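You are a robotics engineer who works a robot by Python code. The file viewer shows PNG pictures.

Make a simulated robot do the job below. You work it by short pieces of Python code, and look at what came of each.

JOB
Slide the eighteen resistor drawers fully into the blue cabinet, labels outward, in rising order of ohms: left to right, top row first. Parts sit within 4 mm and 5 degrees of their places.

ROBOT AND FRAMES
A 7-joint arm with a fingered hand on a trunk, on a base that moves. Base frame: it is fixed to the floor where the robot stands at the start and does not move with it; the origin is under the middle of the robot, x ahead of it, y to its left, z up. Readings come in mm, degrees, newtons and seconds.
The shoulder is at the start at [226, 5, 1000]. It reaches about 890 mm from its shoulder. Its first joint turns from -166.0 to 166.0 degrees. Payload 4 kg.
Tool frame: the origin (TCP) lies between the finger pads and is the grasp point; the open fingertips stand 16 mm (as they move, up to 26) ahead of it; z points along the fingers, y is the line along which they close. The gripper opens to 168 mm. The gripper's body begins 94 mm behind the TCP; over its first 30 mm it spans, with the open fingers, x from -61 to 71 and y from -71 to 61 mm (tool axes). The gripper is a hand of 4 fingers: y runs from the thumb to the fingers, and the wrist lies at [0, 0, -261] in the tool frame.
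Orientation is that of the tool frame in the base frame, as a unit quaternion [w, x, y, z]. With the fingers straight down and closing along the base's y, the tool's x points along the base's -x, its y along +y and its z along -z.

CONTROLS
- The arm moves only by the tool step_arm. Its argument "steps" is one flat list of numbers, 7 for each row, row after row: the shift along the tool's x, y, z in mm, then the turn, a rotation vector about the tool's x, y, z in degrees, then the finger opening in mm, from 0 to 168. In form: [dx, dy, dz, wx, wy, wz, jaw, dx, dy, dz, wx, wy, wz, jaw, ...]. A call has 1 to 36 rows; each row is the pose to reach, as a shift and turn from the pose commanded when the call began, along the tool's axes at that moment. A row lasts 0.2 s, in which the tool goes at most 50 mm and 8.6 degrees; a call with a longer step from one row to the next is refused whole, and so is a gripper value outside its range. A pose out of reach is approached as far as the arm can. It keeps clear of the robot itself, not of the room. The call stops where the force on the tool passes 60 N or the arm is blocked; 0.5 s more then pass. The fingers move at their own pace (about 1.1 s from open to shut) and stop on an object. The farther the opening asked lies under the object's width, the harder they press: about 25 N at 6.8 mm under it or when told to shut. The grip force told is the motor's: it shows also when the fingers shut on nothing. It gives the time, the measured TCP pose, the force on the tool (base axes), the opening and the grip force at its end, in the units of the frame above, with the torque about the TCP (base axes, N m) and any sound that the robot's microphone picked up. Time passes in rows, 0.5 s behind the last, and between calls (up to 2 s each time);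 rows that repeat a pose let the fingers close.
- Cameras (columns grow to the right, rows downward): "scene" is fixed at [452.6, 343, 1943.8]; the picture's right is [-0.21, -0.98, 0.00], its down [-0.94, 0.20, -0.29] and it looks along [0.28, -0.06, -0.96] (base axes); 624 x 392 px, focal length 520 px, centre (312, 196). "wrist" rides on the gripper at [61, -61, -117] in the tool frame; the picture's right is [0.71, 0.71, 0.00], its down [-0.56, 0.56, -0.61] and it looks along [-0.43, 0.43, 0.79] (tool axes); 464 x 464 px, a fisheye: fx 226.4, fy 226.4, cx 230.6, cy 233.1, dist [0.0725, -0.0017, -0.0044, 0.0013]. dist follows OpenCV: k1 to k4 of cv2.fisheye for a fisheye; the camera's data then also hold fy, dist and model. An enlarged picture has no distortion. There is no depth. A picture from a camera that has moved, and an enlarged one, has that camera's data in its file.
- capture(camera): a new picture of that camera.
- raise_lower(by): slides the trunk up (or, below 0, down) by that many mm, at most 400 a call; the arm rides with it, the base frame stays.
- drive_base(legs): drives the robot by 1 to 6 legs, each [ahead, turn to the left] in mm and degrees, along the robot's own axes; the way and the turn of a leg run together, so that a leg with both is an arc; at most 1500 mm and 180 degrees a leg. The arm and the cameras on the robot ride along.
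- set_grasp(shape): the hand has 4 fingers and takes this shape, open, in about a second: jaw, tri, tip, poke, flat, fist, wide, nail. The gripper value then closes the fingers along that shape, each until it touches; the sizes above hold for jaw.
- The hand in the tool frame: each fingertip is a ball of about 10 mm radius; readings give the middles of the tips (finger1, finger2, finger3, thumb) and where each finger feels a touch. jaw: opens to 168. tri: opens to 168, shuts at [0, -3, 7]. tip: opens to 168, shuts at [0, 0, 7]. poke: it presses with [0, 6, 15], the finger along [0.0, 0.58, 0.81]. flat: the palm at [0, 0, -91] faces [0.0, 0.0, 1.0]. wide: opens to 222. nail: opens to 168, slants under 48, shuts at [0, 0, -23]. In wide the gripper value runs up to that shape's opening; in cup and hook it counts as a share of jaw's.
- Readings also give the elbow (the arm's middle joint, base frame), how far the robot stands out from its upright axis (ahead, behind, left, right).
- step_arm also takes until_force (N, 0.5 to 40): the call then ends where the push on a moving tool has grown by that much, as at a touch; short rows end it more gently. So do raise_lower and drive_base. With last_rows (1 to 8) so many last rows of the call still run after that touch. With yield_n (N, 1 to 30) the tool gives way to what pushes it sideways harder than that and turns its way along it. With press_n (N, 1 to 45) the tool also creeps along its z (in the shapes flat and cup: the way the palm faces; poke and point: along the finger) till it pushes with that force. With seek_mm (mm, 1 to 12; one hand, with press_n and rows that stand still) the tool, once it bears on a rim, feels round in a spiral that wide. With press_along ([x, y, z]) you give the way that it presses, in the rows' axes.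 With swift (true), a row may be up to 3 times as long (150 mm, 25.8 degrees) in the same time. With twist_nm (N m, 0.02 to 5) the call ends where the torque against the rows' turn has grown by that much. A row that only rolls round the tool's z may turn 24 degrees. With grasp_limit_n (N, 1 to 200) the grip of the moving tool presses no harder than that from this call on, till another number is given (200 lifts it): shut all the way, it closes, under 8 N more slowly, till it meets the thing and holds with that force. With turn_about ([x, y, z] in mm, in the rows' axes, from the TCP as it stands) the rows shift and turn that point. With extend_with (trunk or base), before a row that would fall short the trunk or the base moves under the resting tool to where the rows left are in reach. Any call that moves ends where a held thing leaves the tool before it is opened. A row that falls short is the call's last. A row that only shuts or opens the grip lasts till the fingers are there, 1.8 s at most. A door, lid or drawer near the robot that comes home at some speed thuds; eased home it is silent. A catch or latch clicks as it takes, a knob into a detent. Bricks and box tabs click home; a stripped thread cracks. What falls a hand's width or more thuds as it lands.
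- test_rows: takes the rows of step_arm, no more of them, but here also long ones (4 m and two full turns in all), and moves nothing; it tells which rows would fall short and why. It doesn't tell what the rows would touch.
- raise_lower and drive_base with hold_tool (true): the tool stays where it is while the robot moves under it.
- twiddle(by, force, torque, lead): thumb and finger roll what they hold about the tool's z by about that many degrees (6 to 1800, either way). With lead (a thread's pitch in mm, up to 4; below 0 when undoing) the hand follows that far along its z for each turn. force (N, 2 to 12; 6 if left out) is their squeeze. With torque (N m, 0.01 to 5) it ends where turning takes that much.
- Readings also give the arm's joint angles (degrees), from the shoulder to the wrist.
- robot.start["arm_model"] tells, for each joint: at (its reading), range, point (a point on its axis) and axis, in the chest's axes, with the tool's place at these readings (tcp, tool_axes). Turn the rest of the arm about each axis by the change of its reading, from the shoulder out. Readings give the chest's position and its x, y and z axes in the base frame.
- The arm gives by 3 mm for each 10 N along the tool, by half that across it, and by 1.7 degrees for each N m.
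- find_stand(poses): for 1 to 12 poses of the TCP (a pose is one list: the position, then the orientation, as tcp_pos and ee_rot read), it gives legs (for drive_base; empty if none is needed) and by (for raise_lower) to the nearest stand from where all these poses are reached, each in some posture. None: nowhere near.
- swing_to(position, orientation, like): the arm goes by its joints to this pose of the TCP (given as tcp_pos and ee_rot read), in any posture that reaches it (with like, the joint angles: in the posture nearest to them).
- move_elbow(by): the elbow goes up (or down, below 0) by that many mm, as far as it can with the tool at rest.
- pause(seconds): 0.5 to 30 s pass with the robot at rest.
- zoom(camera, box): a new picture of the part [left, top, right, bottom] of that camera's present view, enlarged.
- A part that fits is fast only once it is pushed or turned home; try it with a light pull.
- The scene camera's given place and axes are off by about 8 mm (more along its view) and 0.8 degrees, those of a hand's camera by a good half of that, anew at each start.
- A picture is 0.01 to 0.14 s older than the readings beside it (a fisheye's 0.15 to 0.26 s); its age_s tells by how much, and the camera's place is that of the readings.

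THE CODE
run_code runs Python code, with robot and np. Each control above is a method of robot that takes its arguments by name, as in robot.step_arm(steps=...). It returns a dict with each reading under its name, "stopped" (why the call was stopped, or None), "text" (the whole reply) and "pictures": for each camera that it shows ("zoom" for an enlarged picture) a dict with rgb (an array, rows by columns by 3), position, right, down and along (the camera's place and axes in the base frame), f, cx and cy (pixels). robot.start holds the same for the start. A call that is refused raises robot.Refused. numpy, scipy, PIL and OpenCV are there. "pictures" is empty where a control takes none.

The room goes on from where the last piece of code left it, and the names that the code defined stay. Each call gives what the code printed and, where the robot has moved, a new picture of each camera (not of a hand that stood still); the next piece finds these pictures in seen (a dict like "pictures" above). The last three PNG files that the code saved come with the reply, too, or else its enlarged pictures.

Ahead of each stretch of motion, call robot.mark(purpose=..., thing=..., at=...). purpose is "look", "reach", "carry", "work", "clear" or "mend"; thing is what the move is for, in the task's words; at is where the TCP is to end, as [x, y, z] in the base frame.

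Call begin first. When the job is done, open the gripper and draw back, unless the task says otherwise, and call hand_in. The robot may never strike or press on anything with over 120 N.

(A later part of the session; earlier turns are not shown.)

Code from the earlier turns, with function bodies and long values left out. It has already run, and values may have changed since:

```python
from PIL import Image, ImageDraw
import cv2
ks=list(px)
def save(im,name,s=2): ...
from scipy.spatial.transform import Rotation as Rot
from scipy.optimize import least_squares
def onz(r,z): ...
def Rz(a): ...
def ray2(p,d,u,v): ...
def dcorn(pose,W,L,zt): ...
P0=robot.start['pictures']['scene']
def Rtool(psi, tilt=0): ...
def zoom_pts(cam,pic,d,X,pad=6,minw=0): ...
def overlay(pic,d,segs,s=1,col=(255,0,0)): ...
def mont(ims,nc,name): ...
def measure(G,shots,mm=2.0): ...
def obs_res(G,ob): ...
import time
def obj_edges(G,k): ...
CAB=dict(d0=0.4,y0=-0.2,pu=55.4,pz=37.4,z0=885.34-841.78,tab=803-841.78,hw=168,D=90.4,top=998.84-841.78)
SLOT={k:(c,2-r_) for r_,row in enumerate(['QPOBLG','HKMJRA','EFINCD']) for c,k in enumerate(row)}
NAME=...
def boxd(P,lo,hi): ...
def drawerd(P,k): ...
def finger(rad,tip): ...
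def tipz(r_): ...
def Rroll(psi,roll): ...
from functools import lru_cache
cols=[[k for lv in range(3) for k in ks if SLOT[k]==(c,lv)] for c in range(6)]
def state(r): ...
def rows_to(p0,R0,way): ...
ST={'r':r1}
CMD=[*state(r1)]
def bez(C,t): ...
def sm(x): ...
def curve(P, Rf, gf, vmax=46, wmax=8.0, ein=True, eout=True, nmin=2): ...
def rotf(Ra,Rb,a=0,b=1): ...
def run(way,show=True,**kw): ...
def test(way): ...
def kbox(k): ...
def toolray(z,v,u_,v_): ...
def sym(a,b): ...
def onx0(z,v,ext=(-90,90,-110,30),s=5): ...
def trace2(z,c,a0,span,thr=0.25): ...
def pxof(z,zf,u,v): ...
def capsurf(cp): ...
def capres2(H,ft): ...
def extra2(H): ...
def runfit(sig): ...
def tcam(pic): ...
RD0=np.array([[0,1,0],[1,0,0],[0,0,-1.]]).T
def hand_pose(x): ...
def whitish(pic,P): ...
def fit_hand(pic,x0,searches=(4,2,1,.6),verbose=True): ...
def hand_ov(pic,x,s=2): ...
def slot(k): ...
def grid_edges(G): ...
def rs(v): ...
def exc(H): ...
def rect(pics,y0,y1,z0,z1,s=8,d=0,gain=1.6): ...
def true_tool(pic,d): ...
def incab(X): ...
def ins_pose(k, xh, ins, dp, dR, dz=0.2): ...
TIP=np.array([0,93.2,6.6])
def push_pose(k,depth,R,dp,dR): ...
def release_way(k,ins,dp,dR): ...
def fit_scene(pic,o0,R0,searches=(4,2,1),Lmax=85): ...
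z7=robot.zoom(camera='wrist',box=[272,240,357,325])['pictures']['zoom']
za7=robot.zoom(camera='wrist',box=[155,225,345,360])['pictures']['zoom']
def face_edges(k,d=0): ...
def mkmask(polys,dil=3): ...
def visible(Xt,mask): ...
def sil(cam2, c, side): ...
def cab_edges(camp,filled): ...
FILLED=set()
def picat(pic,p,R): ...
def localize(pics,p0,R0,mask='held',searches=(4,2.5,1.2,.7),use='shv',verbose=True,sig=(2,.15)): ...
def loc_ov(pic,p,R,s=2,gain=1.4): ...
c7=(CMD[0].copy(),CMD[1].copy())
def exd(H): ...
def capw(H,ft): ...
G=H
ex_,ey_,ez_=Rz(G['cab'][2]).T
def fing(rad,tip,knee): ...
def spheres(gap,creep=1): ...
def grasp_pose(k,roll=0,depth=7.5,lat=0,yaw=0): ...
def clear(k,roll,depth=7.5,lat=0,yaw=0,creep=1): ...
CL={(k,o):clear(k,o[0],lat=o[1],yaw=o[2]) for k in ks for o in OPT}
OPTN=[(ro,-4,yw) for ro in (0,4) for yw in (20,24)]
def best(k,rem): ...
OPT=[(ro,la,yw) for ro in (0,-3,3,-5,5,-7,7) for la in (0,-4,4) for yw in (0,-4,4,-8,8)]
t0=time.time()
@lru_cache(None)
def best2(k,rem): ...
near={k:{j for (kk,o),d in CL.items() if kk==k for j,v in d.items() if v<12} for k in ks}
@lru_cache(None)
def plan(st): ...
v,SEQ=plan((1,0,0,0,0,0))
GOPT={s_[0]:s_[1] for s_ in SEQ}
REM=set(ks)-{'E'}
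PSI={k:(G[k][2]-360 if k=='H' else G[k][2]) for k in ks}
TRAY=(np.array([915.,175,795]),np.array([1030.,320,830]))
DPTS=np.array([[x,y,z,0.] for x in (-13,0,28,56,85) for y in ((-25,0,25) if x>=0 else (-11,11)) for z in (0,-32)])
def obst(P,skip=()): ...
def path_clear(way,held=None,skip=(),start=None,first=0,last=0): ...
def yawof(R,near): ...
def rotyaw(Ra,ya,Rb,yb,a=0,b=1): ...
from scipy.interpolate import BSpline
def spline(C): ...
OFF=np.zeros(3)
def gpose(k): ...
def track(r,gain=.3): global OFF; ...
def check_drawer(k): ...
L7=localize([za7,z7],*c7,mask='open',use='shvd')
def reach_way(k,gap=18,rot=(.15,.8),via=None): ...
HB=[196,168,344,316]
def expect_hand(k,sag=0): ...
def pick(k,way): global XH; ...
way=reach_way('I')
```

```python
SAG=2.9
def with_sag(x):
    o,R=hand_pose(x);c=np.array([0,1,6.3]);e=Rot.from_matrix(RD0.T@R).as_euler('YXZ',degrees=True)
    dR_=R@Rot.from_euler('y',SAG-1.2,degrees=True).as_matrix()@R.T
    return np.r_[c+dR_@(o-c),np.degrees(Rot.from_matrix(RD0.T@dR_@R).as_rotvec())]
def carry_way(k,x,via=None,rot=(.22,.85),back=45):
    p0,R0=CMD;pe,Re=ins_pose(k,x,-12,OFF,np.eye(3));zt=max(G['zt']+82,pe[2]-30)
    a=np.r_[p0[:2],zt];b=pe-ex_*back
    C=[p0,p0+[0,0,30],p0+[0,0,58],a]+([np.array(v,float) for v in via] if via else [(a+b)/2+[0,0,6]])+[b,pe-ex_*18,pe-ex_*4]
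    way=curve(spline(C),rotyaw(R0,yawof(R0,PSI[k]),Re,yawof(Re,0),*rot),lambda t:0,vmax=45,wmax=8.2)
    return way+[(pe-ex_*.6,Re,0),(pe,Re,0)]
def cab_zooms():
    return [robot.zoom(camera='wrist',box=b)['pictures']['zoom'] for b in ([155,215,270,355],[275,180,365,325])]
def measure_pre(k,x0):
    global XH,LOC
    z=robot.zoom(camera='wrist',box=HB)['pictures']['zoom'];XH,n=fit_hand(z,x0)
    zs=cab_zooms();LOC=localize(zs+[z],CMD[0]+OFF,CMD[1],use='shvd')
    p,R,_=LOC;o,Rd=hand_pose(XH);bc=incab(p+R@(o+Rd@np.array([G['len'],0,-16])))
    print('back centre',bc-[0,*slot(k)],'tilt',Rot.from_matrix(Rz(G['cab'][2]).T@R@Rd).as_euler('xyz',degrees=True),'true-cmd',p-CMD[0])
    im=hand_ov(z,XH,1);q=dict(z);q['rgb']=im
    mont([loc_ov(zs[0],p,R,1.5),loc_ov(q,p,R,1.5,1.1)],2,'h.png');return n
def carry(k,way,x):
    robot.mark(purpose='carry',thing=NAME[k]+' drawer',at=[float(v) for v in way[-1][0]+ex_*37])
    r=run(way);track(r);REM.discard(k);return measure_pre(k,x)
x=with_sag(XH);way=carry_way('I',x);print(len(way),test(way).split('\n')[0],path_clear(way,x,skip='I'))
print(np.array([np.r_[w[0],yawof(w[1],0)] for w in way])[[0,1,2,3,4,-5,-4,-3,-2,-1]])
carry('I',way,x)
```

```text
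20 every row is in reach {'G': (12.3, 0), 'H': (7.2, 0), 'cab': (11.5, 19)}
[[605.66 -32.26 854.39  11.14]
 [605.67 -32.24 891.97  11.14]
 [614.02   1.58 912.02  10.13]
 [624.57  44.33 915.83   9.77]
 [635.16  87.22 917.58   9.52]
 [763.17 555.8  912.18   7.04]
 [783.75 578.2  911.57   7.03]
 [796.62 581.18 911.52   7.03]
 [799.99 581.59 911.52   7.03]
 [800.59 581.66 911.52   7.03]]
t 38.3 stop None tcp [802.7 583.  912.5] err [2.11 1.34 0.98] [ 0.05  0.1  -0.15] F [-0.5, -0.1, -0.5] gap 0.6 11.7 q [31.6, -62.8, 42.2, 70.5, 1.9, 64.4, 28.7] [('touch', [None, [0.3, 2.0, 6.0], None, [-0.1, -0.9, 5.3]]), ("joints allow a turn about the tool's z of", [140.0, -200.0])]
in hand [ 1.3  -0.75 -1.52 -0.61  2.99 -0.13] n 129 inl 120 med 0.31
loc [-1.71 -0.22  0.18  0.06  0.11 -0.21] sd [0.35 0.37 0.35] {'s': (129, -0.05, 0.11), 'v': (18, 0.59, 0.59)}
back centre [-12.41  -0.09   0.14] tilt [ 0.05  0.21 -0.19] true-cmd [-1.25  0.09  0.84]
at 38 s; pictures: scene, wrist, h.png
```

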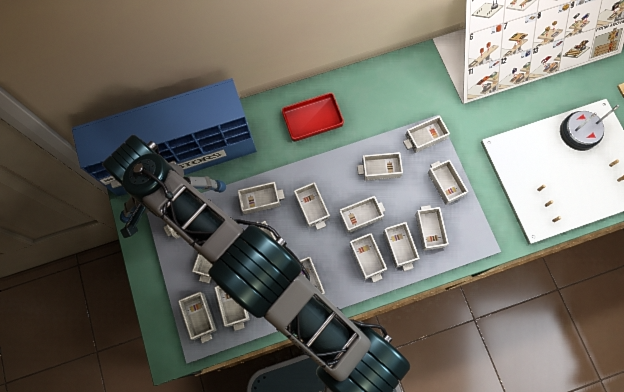

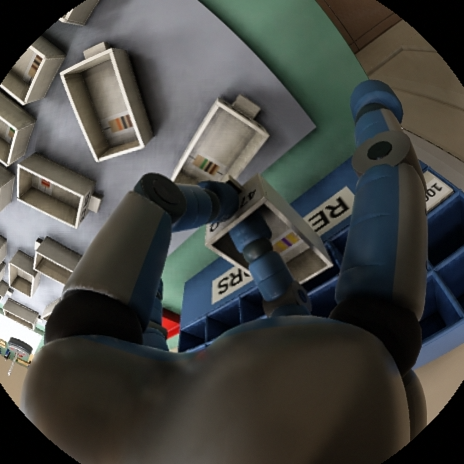

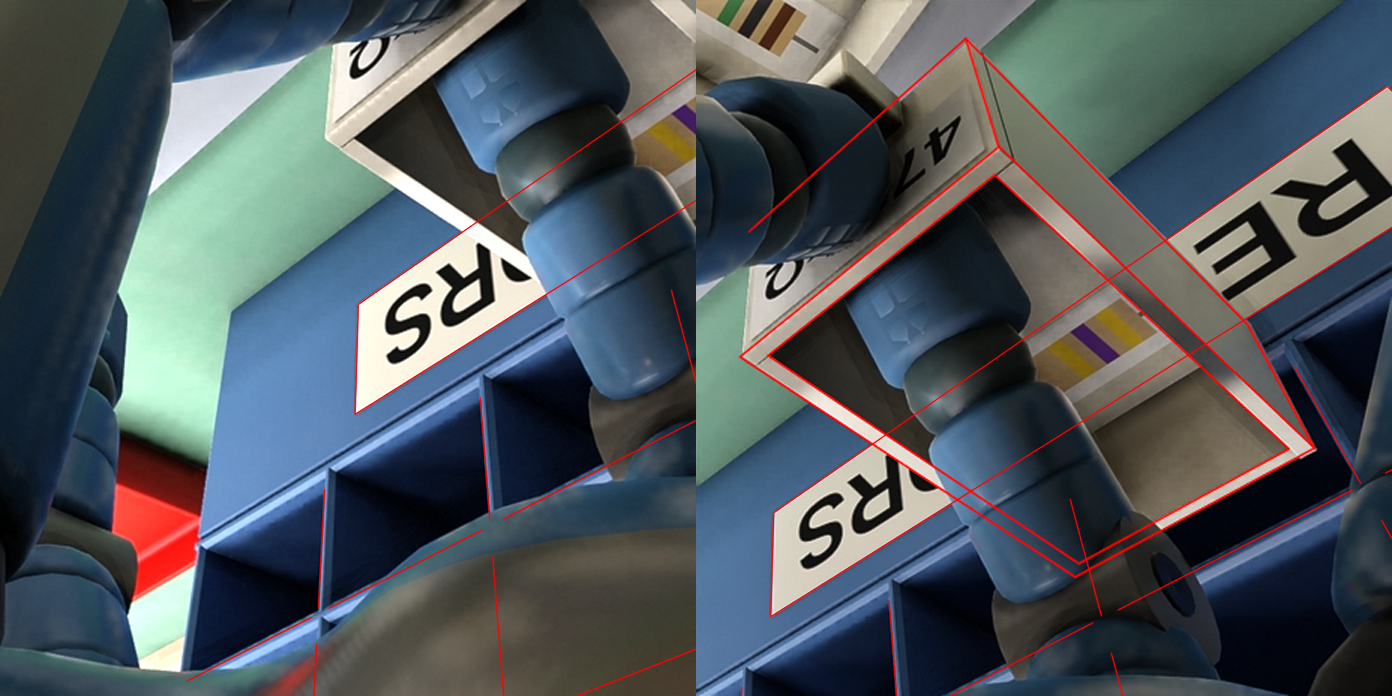

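```python
INS={0:25,1:25,2:40}
def after_stop(way,r,start):
    # the commanded pose lies on the rows' line where the tool got to
    P=np.array([start]+[w[0] for w in way]);q=np.array(r['tcp_pos'])-OFF;best=None
    for i in range(len(way)):
        d=P[i+1]-P[i];t=np.clip((q-P[i])@d/max(d@d,1e-9),0,1);c=P[i]+t*d
        if best is None or np.linalg.norm(c-q)<best[0]: best=(np.linalg.norm(c-q),c,way[i][1])
    CMD[:]=[best[1],best[2].copy()]
def insert(k):
    global DP,DR
    p,R,_=LOC;DP=p-CMD[0];DR=R@CMD[1].T;ins=INS[SLOT[k][1]]
    pA,RA=ins_pose(k,XH,-5,DP,DR);pB,_=ins_pose(k,XH,ins,DP,DR);p0,R0=CMD
    n=int(np.ceil((ins+5)/4.9))
    way=[(p0+(pA-p0)*.55,rotf(R0,RA)(.6),0),(pA,RA,0)]+[(pA+(pB-pA)*t,RA,0) for t in np.linspace(0,1,n+1)[1:]]
    robot.mark(purpose='carry',thing=NAME[k]+' drawer',at=[float(v) for v in pB])
    r=run(way,until_force=3)
    if r['stopped']: after_stop(way,r,p0)
    return not r['stopped']
def release_way(k,ins):
    p0,R0=CMD;Rp=Rtool(G['cab'][2],2.5);Rp=DR.T@Rp
    pe=push_pose(k,ins-85-3-11-6,Rp,DP,DR);D=(pe-p0)@ex_;Zd=(pe-p0)@ez_;Y=(pe-p0)@ey_;f=rotf(R0,Rp)
    pts=[(-1,0,10),(-2.5,1,10),(-3.5,14,10),(-9,27,10),(-35,31,25),(-68,30,65),(D+17,22,110),(D+2,Zd+15,150),(D-1,Zd+4,168),(D+1,Zd,168)]
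    return [(p0+ex_*a+ez_*b+ey_*Y*sm((i-3)/5),f(sm((i-3)/5)),g) for i,(a,b,g) in enumerate(pts)]
def release(k):
    way=release_way(k,INS[SLOT[k][1]])
    robot.mark(purpose='reach',thing='front of the '+NAME[k]+' drawer',at=[float(v) for v in way[-1][0]])
    r=run(way);return not r['stopped']
def push(k):
    p0,R0=CMD;d0=incab(p0+DP+DR@R0@TIP)[0]
    ds_=list(np.linspace(d0,-14,int(np.ceil((-14-d0)/4.95))+1)[1:])+list(np.arange(-12,-3,1.3))
    way=[(push_pose(k,d,R0,DP,DR),R0,168) for d in ds_]
    robot.mark(purpose='work',thing=NAME[k]+' drawer',at=[float(v) for v in push_pose(k,-9,R0,DP,DR)])
    r=run(way,until_force=3)
    if r['stopped']: after_stop(way,r,p0)
    FILLED.add(SLOT[k]);return verify(k)
def verify(k):
    za=robot.zoom(camera='wrist',box=[150,215,290,360])['pictures']['zoom'];zb=robot.zoom(camera='wrist',box=[262,215,367,325])['pictures']['zoom']
    p,R,sd=localize([za,zb],CMD[0]+DP,DR@CMD[1],mask='open',use='shvd');t=incab(p+R@TIP);print('tip depth',t-[0,*slot(k)],'true-cmd',p-CMD[0])
    ys,zs=slot(k);im=rect([(picat(za,p,R),G['dw']),(picat(zb,p,R),G['dw'])],ys+45,ys-85,zs-45,zs+25,s=7,gain=1.3)
    a=lambda y,z:(int((ys+45-y)*7),int((zs+25-z)*7))
    cv2.rectangle(im,a(ys+25,zs-17.25),a(ys-25,zs+14.75),(255,0,0),1);Image.fromarray(im).save('v.png')
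    CMD[0]=CMD[0]+ex_*((p-DP-CMD[0])@ex_)*.5
    return t[0]
def seat(k):
    if insert(k) and release(k): return push(k)
seat('I')
```

```text
t 40.5 stop None tcp [838.6 585.7 911.6] err [ 0.9  -0.28  0.32] [ 0.07  0.31 -0.33] F [-0.7, -0.1, 0.0] gap 0.6 12.1 q [26.1, -54.3, 46.9, 62.3, 1.8, 67.8, 25.6] [('touch', [None, [0.4, 2.7, 5.7], None, [-0.2, -1.6, 6.9]]), ("joints allow a turn about the tool's z of", [150.0, -190.0])]
t 42.9 stop None tcp [726.8 575.2 903.9] err [1.93 1.57 1.05] [ 0.09 -0.15 -0.21] F [0.4, -0.4, -0.5] gap 166.0 0.0 q [39.2, -77.3, 33.7, 86.5, 3.2, 57.7, 34.5] [("joints allow a turn about the tool's z of", [140.0, -200.0])]
t 47.5 stop stopped in row 20: the force on the tool changed by as much as was asked; the commanded pose now lies on the row's line, as far along as the tool got tcp [795.8 581.6 904.7] err [-3.33 -1.01  1.85] [ 0.01 -0.23 -0.13] F [-3.2, 0.5, -0.3] gap 167.2 0.1 q [31.1, -63.2, 41.6, 72.9, 3.3, 63.2, 28.3] [('touch', [None, [-0.8, 98.8, 12.1], None, None]), ("joints allow a turn about the tool's z of", [140.0, -200.0]), ('stopped in row 20', "the force on the tool changed by as much as was asked; the commanded pose now lies on the row's line, as far along as the tool got")]
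loc [ 1.5  -0.67  1.87 -0.11 -0.16 -0.04] sd [0.53 0.28 0.4 ] {'d': (2, -1.36, 1.36), 's': (133, 0.25, 0.27), 'v': (23, 0.31, 0.41)}
tip depth [-6.7  -0.92  5.85] true-cmd [ 0.24 -0.58  2.71]
at 47 s; pictures: scene, wrist, v.png
```

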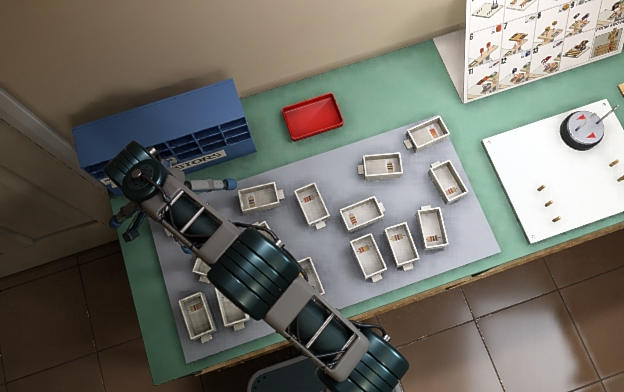

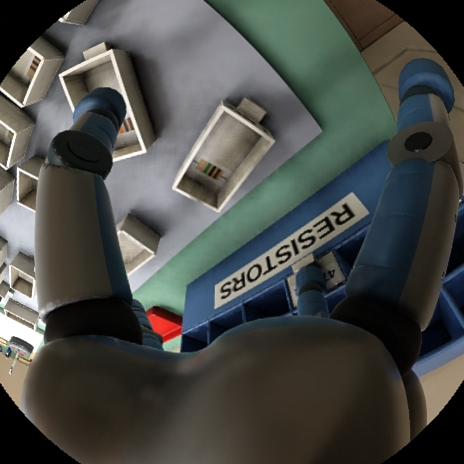

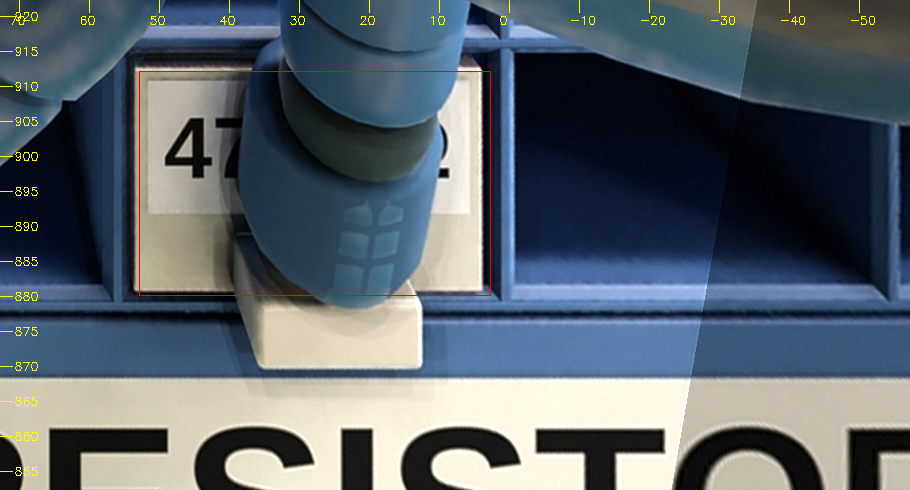

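```python
def push(k):
    p0,R0=CMD;d0=incab(p0+DP+DR@R0@TIP)[0]
    ds_=list(np.linspace(d0,-12.5,int(np.ceil((-12.5-d0)/4.95))+1)[1:])+list(np.arange(-10.3,-1,1.3))
    way=[(push_pose(k,d,R0,DP,DR),R0,168) for d in ds_]
    robot.mark(purpose='work',thing=NAME[k]+' drawer',at=[float(v) for v in push_pose(k,-7.5,R0,DP,DR)])
    r=run(way,until_force=3)
    if r['stopped']: after_stop(way,r,p0)
    FILLED.add(SLOT[k]);return verify(k)
def check_wrist(k,p,R):
    z=zoom_pts('wrist',seen['wrist'],G['dw'],kbox(k),pad=8);q=picat(z,p,R);O=measure(G,[(q,'w',k)],3.0)
    def f(y):
        H=dict(G);H[k]=G[k]+y;return obs_res(H,O[0])
    s=least_squares(f,np.zeros(3),loss='cauchy');print(k,'moved by',s.x,'inliers',int((np.abs(s.fun)<1.5).sum()))
check_wrist('N',CMD[0]+OFF,CMD[1]);print(OFF,incab(np.r_[G['N'][:2],0]))
p0,R0=CMD;pg,Rg=gpose('N');pg=pg-OFF;y1=PSI['N']+24
C=[p0,p0-ex_*18,p0-ex_*38+ey_*12,pg+[0,0,66]-ex_*8,pg+[0,0,50],pg+[0,0,32]]
way=curve(spline(C),rotyaw(R0,yawof(R0,0),Rz(13)@Rg,y1+13,.25,1),lambda t:168+(16-168)*sm((t-.05)/.6),vmax=20,wmax=7,eout=False)
way+=[(pg+[0,0,h],Rz(a)@Rg,16) for h,a in ((20,8),(10,3.5),(3,.8),(0,0))]
print(len(way),test(way).split('\n')[0],path_clear(way))
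print(np.array([np.r_[incab(w[0]),yawof(w[1],0),w[2]] for w in way]))
```

```text
N moved by [-0.45  2.86  0.19] inliers 30
[0.45 0.31 0.65] [-118.55   67.94    0.  ]
13 every row is in reach {'N': (1.9, 10), 'J': (5.5, 12), 'cab': (-0.6, 0), 'tab20': (2.1, 0), 'tab00': (11.5, 10)}
[[-107.67   28.06  902.85    7.11  167.98]
 [-122.3    32.27  902.77    7.11  148.94]
 [-131.18   40.44  902.39    2.96  101.8 ]
 [-133.6    48.22  901.64   -3.33   59.94]
 [-132.95   55.73  899.92   -9.62   27.38]
 [-130.43   61.62  896.52  -15.92   16.  ]
 [-127.2    64.87  890.63  -22.21   16.  ]
 [-124.42   66.07  880.91  -28.51   16.  ]
 [-123.25   66.24  865.83  -34.8    16.  ]
 [-123.25   66.24  853.83  -39.8    16.  ]
 [-123.25   66.24  843.83  -44.3    16.  ]
 [-123.25   66.24  836.83  -47.     16.  ]
 [-123.25   66.24  833.83  -47.8    16.  ]]
at 47 s; pictures: scene, wrist, 139_zoom.png
```

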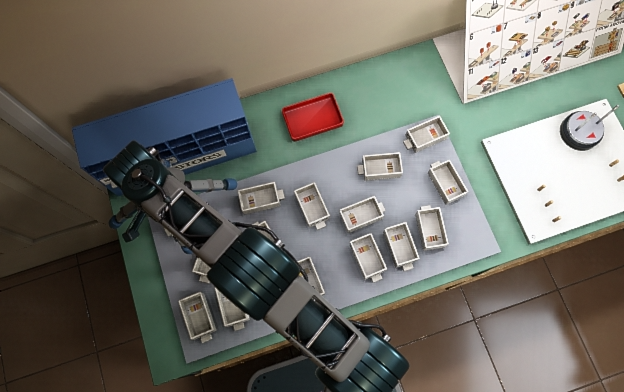

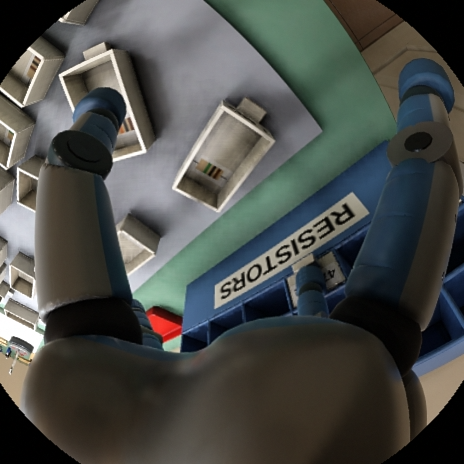

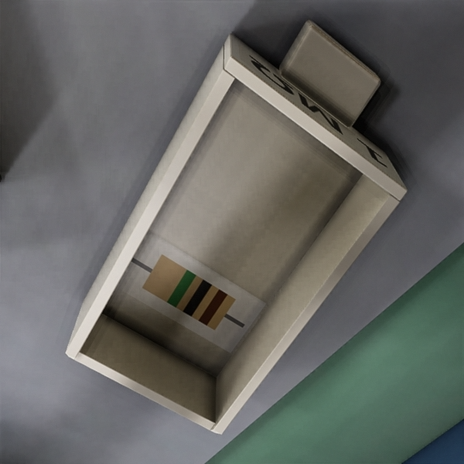

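```python
z=zoom_pts('wrist',seen['wrist'],G['dw'],kbox('N'),pad=8)
za=robot.zoom(camera='wrist',box=[150,215,290,360])['pictures']['zoom'];zb=robot.zoom(camera='wrist',box=[262,190,375,325])['pictures']['zoom']
p,R,sd=localize([za,zb],CMD[0]+OFF,CMD[1],mask='open',use='shvd')
q=picat(z,p,R)
for mm in (1.2,):
    O=measure(G,[(q,'w','N')],mm)
    s=least_squares(lambda y:obs_res({**G,'N':G['N']+y},O[0]),np.zeros(3),loss='cauchy');print(s.x,(np.abs(s.fun)<1.5).sum())
Image.fromarray(overlay(q,G['dw'],[e[:2] for e in obj_edges(G,'N')],2)).save('n.png')
```

```text
loc [-0.76 -1.21  1.79 -0.05 -0.07 -0.2 ] sd [0.37 0.27 0.32] {'d': (2, -1.0, 1.0), 's': (157, 0.12, 0.14), 'v': (23, 0.71, 0.8)}
[ 0.01  0.63 -0.03] 46
at 47 s; pictures: n.png
```

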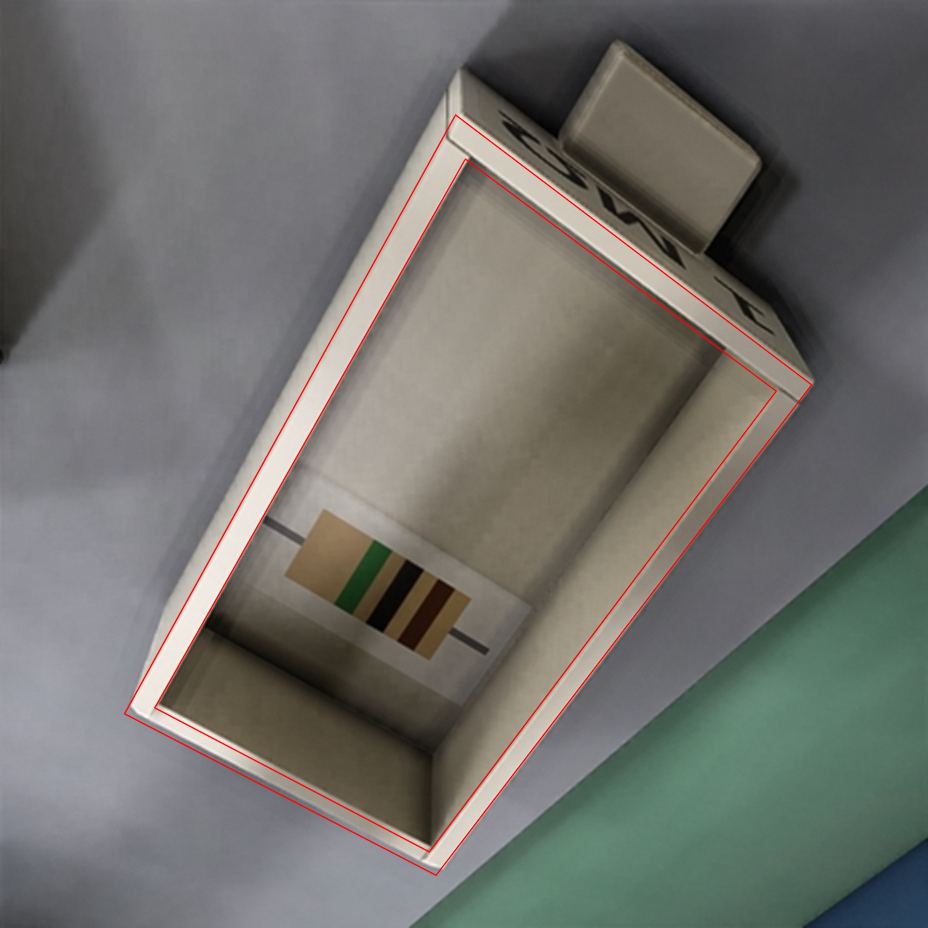

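```python
def pick(k,way,searches=(4,2,1,.6)):
    global XH
    pg,Rg,_=way[-1]
    robot.mark(purpose='reach',thing=NAME[k]+' drawer',at=[float(v) for v in pg])
    r=run(way+[(pg,Rg,0)],grasp_limit_n=12);track(r);print(r['fingertips'])
    z=robot.zoom(camera='wrist',box=HB)['pictures']['zoom'];e=expect_hand(k,1);print('expected',e);ST['z']=z
    XH,n=fit_hand(z,e,searches);save(hand_ov(z,XH),'h.png',1);return n
pick('N',way)
```

```text
t 51.7 stop None tcp [768.8 619.6 836.3] err [0.99 1.86 2.47] [0.21 0.08 0.1 ] F [-0.7, 0.3, 0.5] gap 0.2 12.2 q [27.0, -62.5, 48.8, 75.0, -0.4, 56.2, 89.7] [("joints allow a turn about the tool's z of", [80.0, -260.0])]
[[119.6, 0.4, -9.8], [-0.1, 8.0, 6.5], [-120.1, 0.1, -10.2], [-0.5, -5.7, 5.9]]
expected [ 4.09 -0.25 -1.2   0.03  1.   -3.6 ]
in hand [  3.42 -21.27   8.11  -0.07 -16.76  -3.85] n 3 inl 3 med 0.0
at 52 s; pictures: scene, wrist, h.png
```

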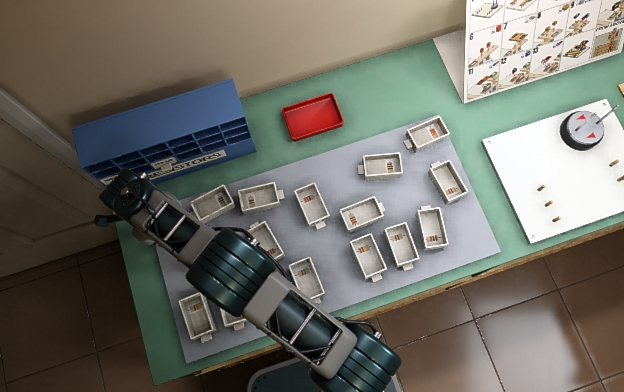

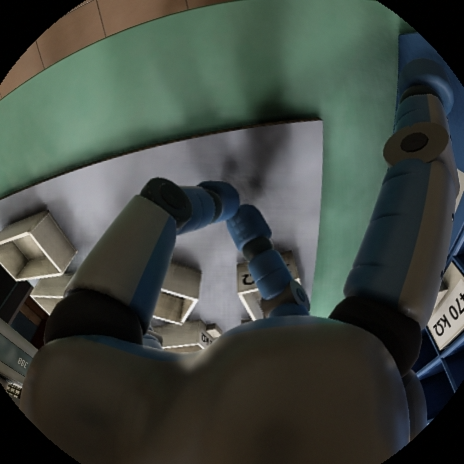

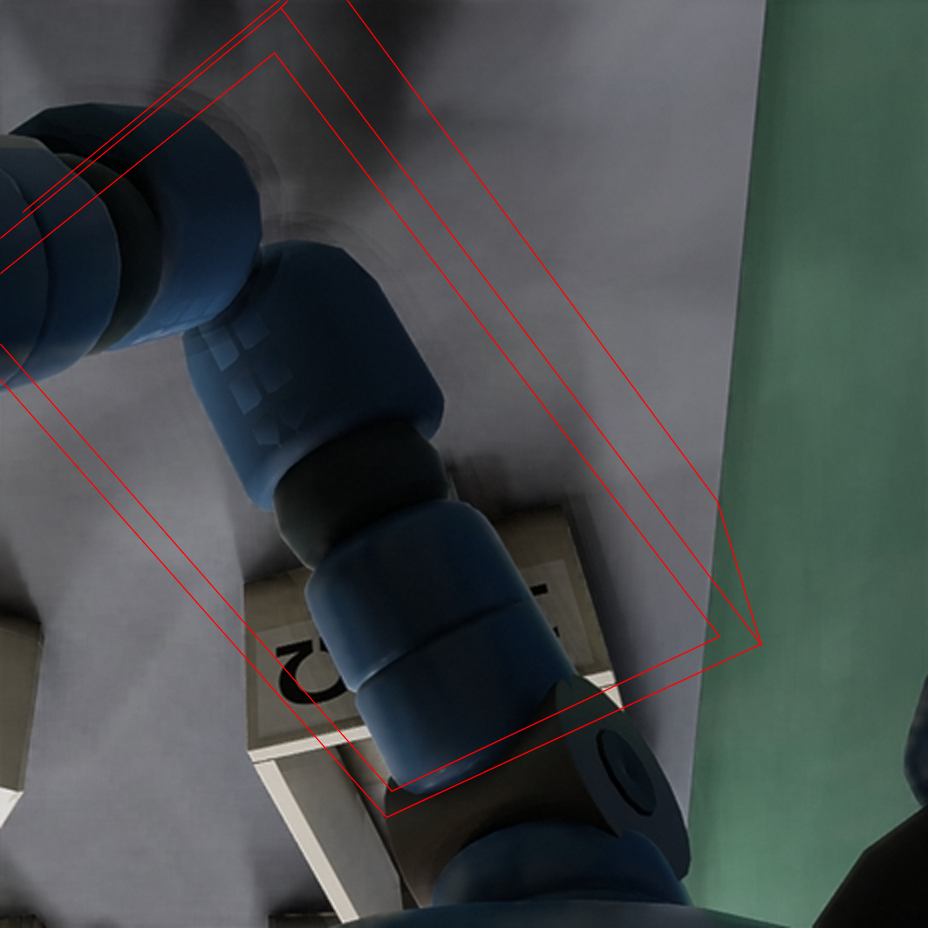

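```python
print(ST['r']['text'])
zs_=robot.zoom(camera='scene',box=[185,165,295,235])['pictures']['zoom']
Image.fromarray(overlay(zs_,G['ds'],[e[:2] for k in 'ON' for e in obj_edges(G,k)],2)).save('n.png')
check_drawer('O');
```

```text
t: 51.7
tcp_pos: [768.8, 619.6, 836.3]
ee_rot: [-0.002, 0.933, 0.361, 0.0]
ft_force: [-0.7, 0.3, 0.5]
wrist_torque: [0.01, -0.02, -0.01]
finger_gap: 0.2
finger_force: 12.2
shape: tip
fingertips: [[119.6, 0.4, -9.8], [-0.1, 8.0, 6.5], [-120.1, 0.1, -10.2], [-0.5, -5.7, 5.9]]
joint angles: [27.0, -62.5, 48.8, 75.0, -0.4, 56.2, 89.7]
elbow: [575.6, 447.3, 1224.0]
joints allow a turn about the tool's z of: [80.0, -260.0]
trunk travel left (down, up): [-564.0, 26.0]
robot x, y, heading: [193.5, 351.5, 6.0]
stands out: [710.0, 262.0, 318.0, 267.0]
chest position: [197.7, 353.4, 1080.3]
chest axes: [[0.9944, 0.1061, -0.0001], [-0.1061, 0.9944, -0.0001], [0.0, 0.0001, 1.0]]
O moved by [ 0.    0.02 -0.01] inliers 51
at 52 s; pictures: n.png
```

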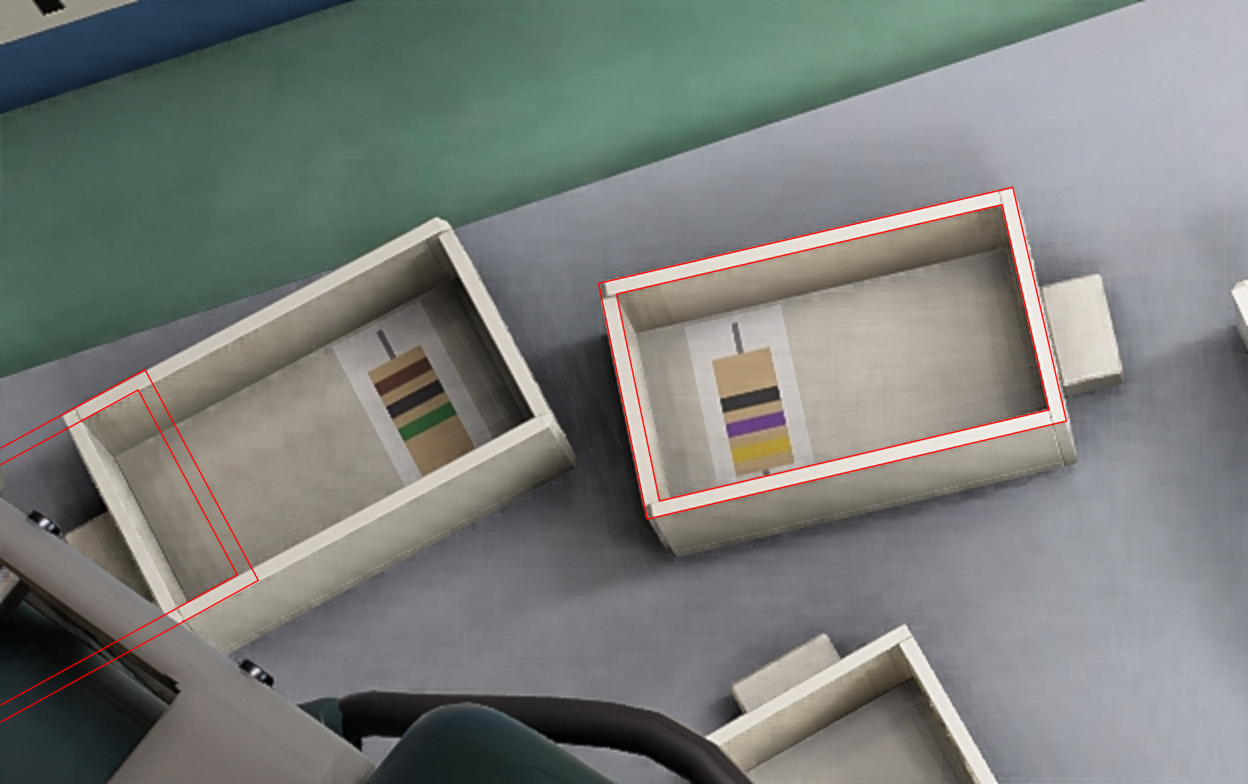

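```python
G['N']=G['N']+np.r_[66*Rz(G['N'][2])[:2,0],0]
for _ in range(2):
    z,(d,n)=check_drawer('N');G['N']=G['N']+d
print(G['N'],incab(np.r_[G['N'][:2],0]))
MAT=np.array([onz(ray2(P0,G['ds'],*q),G['zt']-32)[:2] for q in [(187,363),(147,210),(440,114),(500,251)]]);print(MAT)
def side_pose(pose,roll,X=41,depth=10):
    R=Rroll(pose[2]+90,roll);c=np.r_[pose[:2],G['zt']]+Rz(pose[2])@np.array([X,-23.5,-depth]);return c-R@np.array([0,.7,6.3]),R
def front_pose(pose,roll,depth=10):
    R=Rroll(pose[2],roll);c=np.r_[pose[:2],G['zt']]+Rz(pose[2])@np.array([1.5,0,-depth]);return c-R@np.array([0,.7,6.3]),R
SA=np.vstack(spheres(20,1));SB=np.vstack([SA]+[fing([s,0,0],tp,None) for s in (1,-1) for tp in ((97,5),(106,1.5))])
def hclear(p,R,S,skip='N'):
    P=S[:,:3]@R.T+p;o={j:round(float((d-S[:,3]).min()),1) for j,d in obst(P,skip).items()};o['mat']=round(float((P[:,2]-S[:,3]).min()-(G['zt']-32)),1)+3;return o
for ro in (0,-4,-6,-8):
    for X in (41,30): print(ro,X,{j:v for j,v in hclear(*side_pose(G['N'],ro,X),SA).items() if v<15})
REMall=set(REM);REM=set('NJKOAB');res_=[]
for x in range(690,790,10):
  for y in range(580,650,10):
    for yw in (-72,-60,-50,-40,-30,-20):
        pose=np.array([x,y,yw],float);cn=dcorn(pose,50,85,0)[:,:2]
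        if min(cv2.pointPolygonTest(MAT.astype(np.float32),(float(a),float(b)),True) for a,b in cn)<2: continue
        Pd=DPTS[:,:3]@Rz(yw).T+[x,y,G['zt']]
        c0=min(float(d.min()) for d in obst(Pd,'N').values())
        if c0<12: continue
        c1=min(hclear(*side_pose(pose,-7),SB).values())
        if c1<3: continue
        c2,ro=max((min(hclear(*front_pose(pose,ro),SA).values())-abs(ro)*.2,ro) for ro in (0,-4,-7,4))
        res_.append((round(min(c1,c2),1),x,y,yw,ro,c1,round(c2,1),round(c0)))
REM=REMall
for v in sorted(res_,reverse=True)[:12]: print(v)
```

```text
N moved by [-0.03 -0.06 -0.78] inliers 44
N moved by [ 0.    0.02 -0.01] inliers 44
[792.85 557.24 -72.59] [-105.65    3.18    0.  ]
[[480.39 626.29]
 [829.38 669.87]
 [917.58 -45.75]
 [571.35 -83.86]]
0 41 {'O': -7.6, 'mat': 14.0}
0 30 {'O': -4.6, 'J': 12.5, 'mat': 14.0}
-4 41 {'O': -2.5, 'mat': 14.0}
-4 30 {'O': -0.8, 'J': 11.5, 'mat': 14.0}
-6 41 {'O': 1.3, 'mat': 11.8}
-6 30 {'O': 2.5, 'J': 11.1, 'mat': 11.8}
-8 41 {'O': 5.1, 'mat': 7.8}
-8 30 {'O': 6.1, 'J': 10.6, 'mat': 7.8}
(3.5, 760, 630, -50, -7, 3.5, 5.6, 49)
(3.5, 760, 620, -50, -7, 3.5, 8.4, 44)
(3.5, 760, 580, -40, -7, 3.5, 6.7, 20)
(3.5, 750, 640, -40, -7, 3.5, 6.1, 59)
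(3.5, 750, 640, -60, -7, 3.5, 3.9, 36)
(3.5, 750, 640, -72, 4, 3.5, 6.2, 18)
(3.5, 750, 630, -40, -4, 3.5, 8.5, 52)
(3.5, 750, 630, -50, -7, 3.5, 4.6, 42)
(3.5, 750, 630, -72, 4, 3.5, 6.6, 15)
(3.5, 750, 590, -30, -7, 3.5, 5.8, 24)
(3.5, 750, 590, -40, -7, 3.5, 4.9, 21)
(3.5, 750, 580, -30, -4, 3.5, 8.5, 15)
at 52 s; pictures: 150_zoom.png, 151_zoom.png
```

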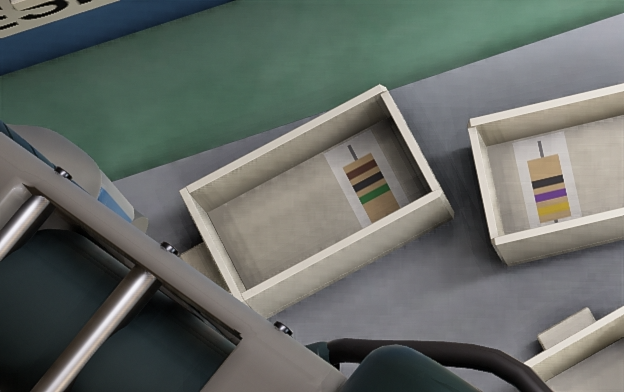

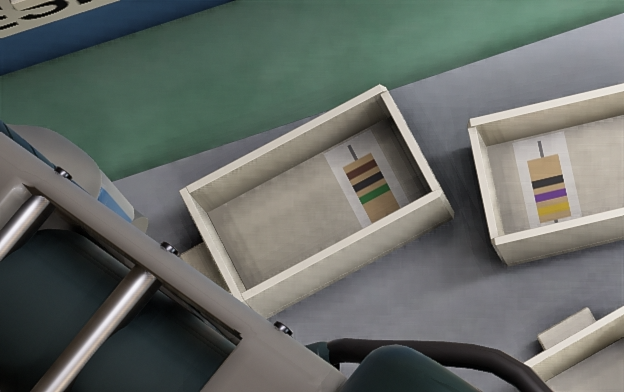

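```python
OFF=np.array([0.,0.3,1.6])
p0,R0=CMD;pg,Rg=side_pose(G['N'],-8,38,9.5);pg=pg-OFF;y0=yawof(R0,0)
C=[p0,p0+[0,0,22],p0+[0,-8,45],pg+[0,0,48],pg+[0,0,34]]
way=curve(spline(C),rotyaw(R0,y0,Rg,G['N'][2]+90,0,.92),lambda t:20,vmax=22,wmax=8)
way+=[(way[-1][0]-[0,0,1],Rg,20)]
print(len(way),test(way).split('\n')[0],path_clear(way))
print(np.array([np.r_[incab(w[0]),yawof(w[1],0),w[2]] for w in way]))
```

```text
12 every row is in reach {'J': (7.2, 0), 'cab': (13.1, 0)}
[[-123.26   66.13  839.67  -44.52   20.  ]
 [-123.33   65.05  849.31  -38.33   20.  ]
 [-123.45   61.67  858.49  -31.05   20.  ]
 [-123.57   55.12  865.58  -23.77   20.  ]
 [-123.61   44.44  870.83  -16.49   20.  ]
 [-123.54   28.77  874.47   -9.2    20.  ]
 [-123.34    9.25  876.45   -1.93   20.  ]
 [-123.09  -10.6   876.37    5.33   20.  ]
 [-122.86  -27.23  873.78   12.61   20.  ]
 [-122.74  -35.29  869.99   17.41   20.  ]
 [-122.7   -38.04  864.83   17.41   20.  ]
 [-122.7   -38.04  863.83   17.41   20.  ]]
at 52 s; pictures: scene, wrist
```

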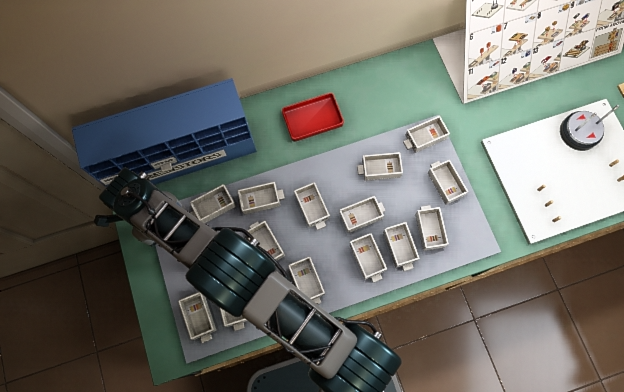

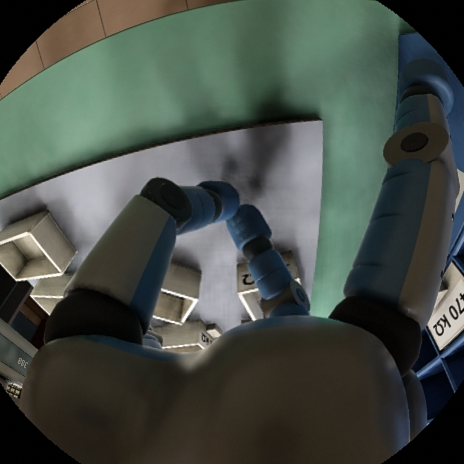

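```python
robot.mark(purpose='mend',thing='1 MΩ drawer',at=[float(v) for v in pg])
r=run(way);print(r['fingertips'])
z=zoom_pts('wrist',robot.capture(camera='wrist')['pictures']['wrist'],G['dw'],kbox('N'),pad=10)
def rel_hand(k,p,R):
    o=R.T@(np.r_[G[k][:2],G['zt']]-p);return np.r_[o,np.degrees(Rot.from_matrix(RD0.T@R.T@Rz(G[k][2])).as_rotvec())]
def locate_by_drawer(k,z,searches=(1.3,1,.6)):
    # shift of the true tool from the commanded one, read off a drawer that stands on the mat
    y=np.zeros(3)
    for mm in searches:
        O=measure(G,[(picat(z,CMD[0]+OFF+y,CMD[1]),'w',k)],mm)[0]
        s=least_squares(lambda y:np.r_[obs_res(G,(picat(z,CMD[0]+OFF+y,CMD[1]),)+O[1:]),y/3],y,loss='cauchy');y=s.x
    print('true-cmd',OFF+y,'inl',int((np.abs(s.fun)<1.5).sum()),'of',len(s.fun));return OFF+y
d=locate_by_drawer('N',z)
Image.fromarray(overlay(picat(z,CMD[0]+d,CMD[1]),G['dw'],[e[:2] for e in obj_edges(G,'N')],2)).save('n.png')
```

```text
t 54.5 stop None tcp [782.2 514.6 863.7] err [ 1.34  0.32 -0.13] [0.08 0.26 0.03] F [-0.5, -0.9, -0.3] gap 19.6 0.0 q [33.7, -65.7, 41.2, 83.3, 13.8, 57.7, 9.2] [("joints allow a turn about the tool's z of", [160.0, -180.0])]
[[124.0, 0.2, -11.3], [-0.1, 18.6, 6.2], [-124.1, -0.1, -13.1], [-1.0, -19.7, 6.7]]
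true-cmd [ 1.49 -1.94  0.26] inl 42 of 42
at 55 s; pictures: scene, wrist, n.png
```

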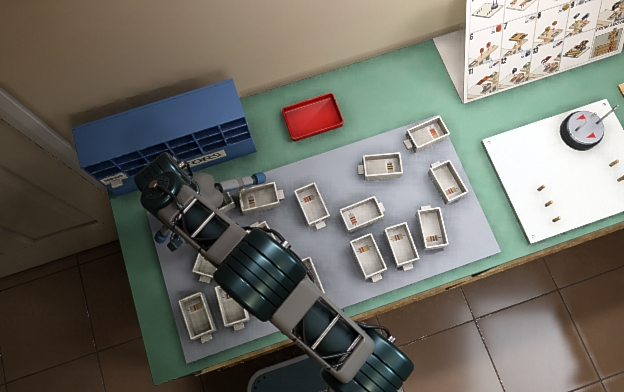

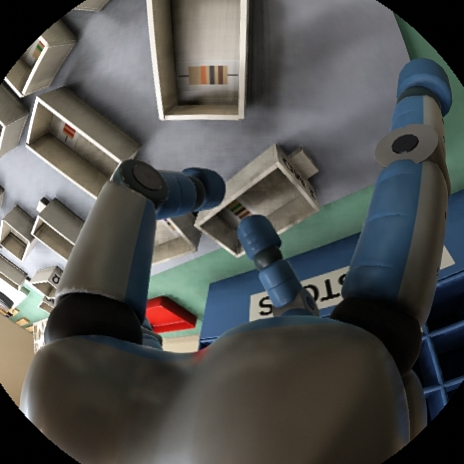

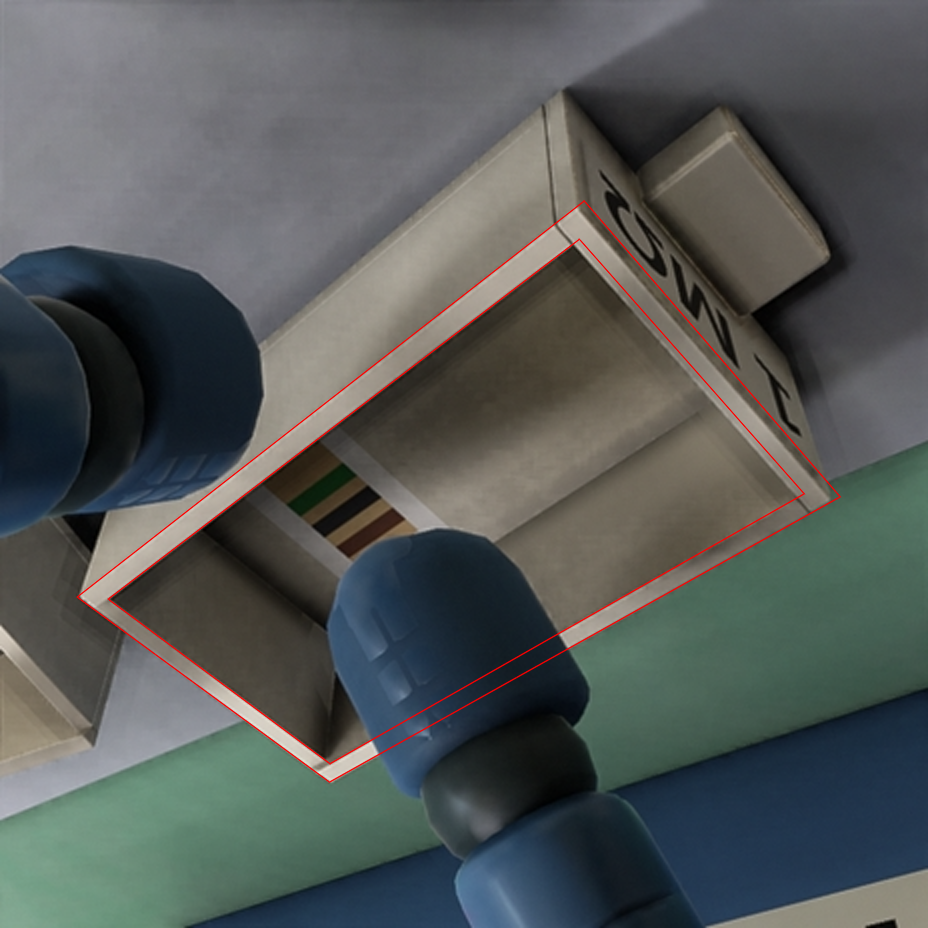

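```python
pg,Rg=side_pose(G['N'],-8,38,9.5);pg=pg-d
way=[(pg+[0,0,h],Rg,20) for h in (24,11,3,0)]
robot.mark(purpose='mend',thing='1 MΩ drawer',at=[float(v) for v in pg])
r=run(way);print(r['fingertips'])
if 'touch' not in r and not r['stopped']:
    r=run([(pg,Rg,0)],grasp_limit_n=12);print(r['fingertips'])
z=robot.zoom(camera='wrist',box=[165,130,335,300])['pictures']['zoom']
Image.fromarray(overlay(picat(z,CMD[0]+d,CMD[1]),G['dw'],[e[:2] for e in obj_edges(G,'N')],2)).save('n.png')
```

```text
t 55.7 stop None tcp [779.5 517.5 833.8] err [0.12 0.98 1.64] [ 0.09  0.24 -0.22] F [0.0, 0.7, 0.2] gap 19.6 0.1 q [35.6, -68.1, 45.7, 82.1, 12.6, 54.5, 11.1] [("joints allow a turn about the tool's z of", [160.0, -180.0])]
[[124.0, 0.2, -11.3], [-0.1, 18.6, 6.2], [-124.1, -0.1, -13.1], [-1.0, -19.7, 6.7]]
t 57.2 stop None tcp [779.5 517.6 833.5] err [0.12 1.08 1.34] [ 0.09  0.25 -0.06] F [0.6, 0.0, 0.4] gap 0.3 12.1 q [35.7, -68.1, 45.7, 82.2, 12.6, 54.5, 11.1] [('mean force', [-0.2, 0.0, 0.05]), ('touch', [None, [0.2, 2.7, 6.0], None, [0.0, -0.9, 5.5]]), ("joints allow a turn about the tool's z of", [160.0, -180.0])]
[[113.4, 0.0, -4.2], [-0.3, 9.3, 5.3], [-114.1, -1.1, -3.9], [-0.1, -7.9, 5.8]]
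at 57 s; pictures: scene, wrist, n.png
```

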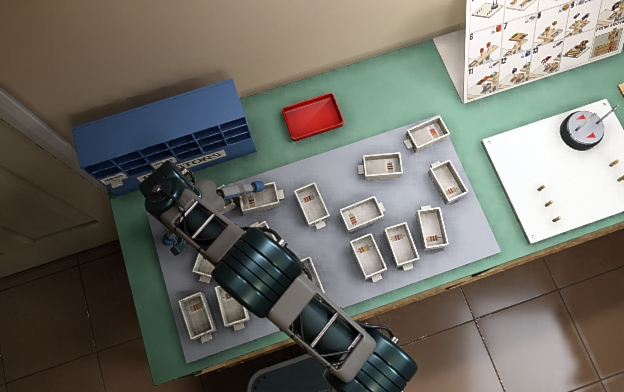

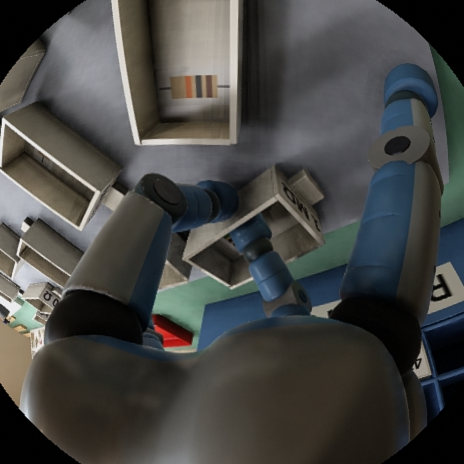

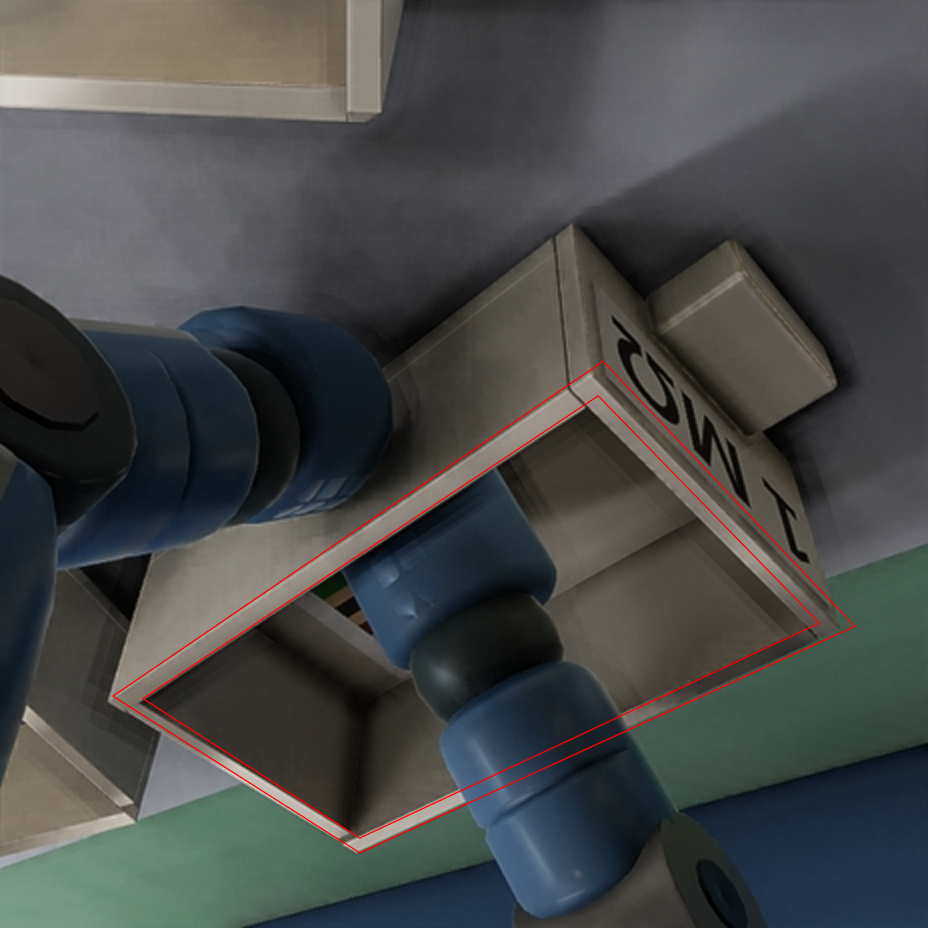

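```python
xs=rel_hand('N',CMD[0]+d,CMD[1]);NP=np.array([750.,630,-40])
p0,R0=CMD;pe,Re=side_pose(NP,-8,38,9.5);pe=pe-d+[0,0,1.5]
C=[p0,p0+[0,0,14],p0+[-4,10,19],pe+[4,-10,19],pe+[0,0,12],pe]
way=curve(spline(C),rotyaw(R0,yawof(R0,0),Re,NP[2]+90,.25,.8),lambda t:0,vmax=24,wmax=8)
print(len(way),test(way).split('\n')[0],path_clear(way,xs,skip='N'))
print(np.array([np.r_[incab(w[0]),yawof(w[1],0),w[2]] for w in way]))
robot.mark(purpose='mend',thing='1 MΩ drawer',at=[float(v) for v in pe])
r=run(way+[(pe,Re,20)]);print(r['fingertips'])
G['N']=NP.copy()
z=robot.zoom(camera='wrist',box=[165,130,335,300])['pictures']['zoom'];q=picat(z,CMD[0]+d,CMD[1])
for mm in (1.3,1,.6):
    O=measure(G,[(q,'w','N')],mm)[0];s=least_squares(lambda y:obs_res({**G,'N':y},O),G['N'],loss='cauchy');G['N']=s.x
print(G['N'],(np.abs(s.fun)<1.5).sum())
Image.fromarray(overlay(q,G['dw'],[e[:2] for e in obj_edges(G,'N')],2)).save('n.png')
```

```text
8 every row is in reach {'O': (3.5, 0), 'J': (13.3, 3)}
[[-124.21  -34.33  841.6    17.41    0.  ]
 [-126.07  -23.11  849.49   19.75    0.  ]
 [-127.44  -10.11  851.02   26.85    0.  ]
 [-128.77    5.54  851.57   33.95    0.  ]
 [-130.12   20.34  850.88   41.05    0.  ]
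 [-131.49   31.11  848.53   48.15    0.  ]
 [-132.84   38.35  840.     50.      0.  ]
 [-133.     39.01  833.66   50.      0.  ]]
t 60.2 stop None tcp [761.9 589.3 835.1] err [ 0.51 -0.24  1.44] [-0.08  0.09 -0.37] F [0.5, 0.3, -0.6] gap 21.0 0.0 q [30.1, -70.6, 45.3, 82.8, 12.7, 50.9, -13.0] [("joints allow a turn about the tool's z of", [180.0, -150.0])]
[[123.3, 0.3, -12.2], [0.2, 19.4, 5.0], [-122.3, -0.1, -10.6], [-0.4, -20.4, 6.1]]
[749.98 628.66 -40.22] 40
at 60 s; pictures: scene, wrist, n.png
```

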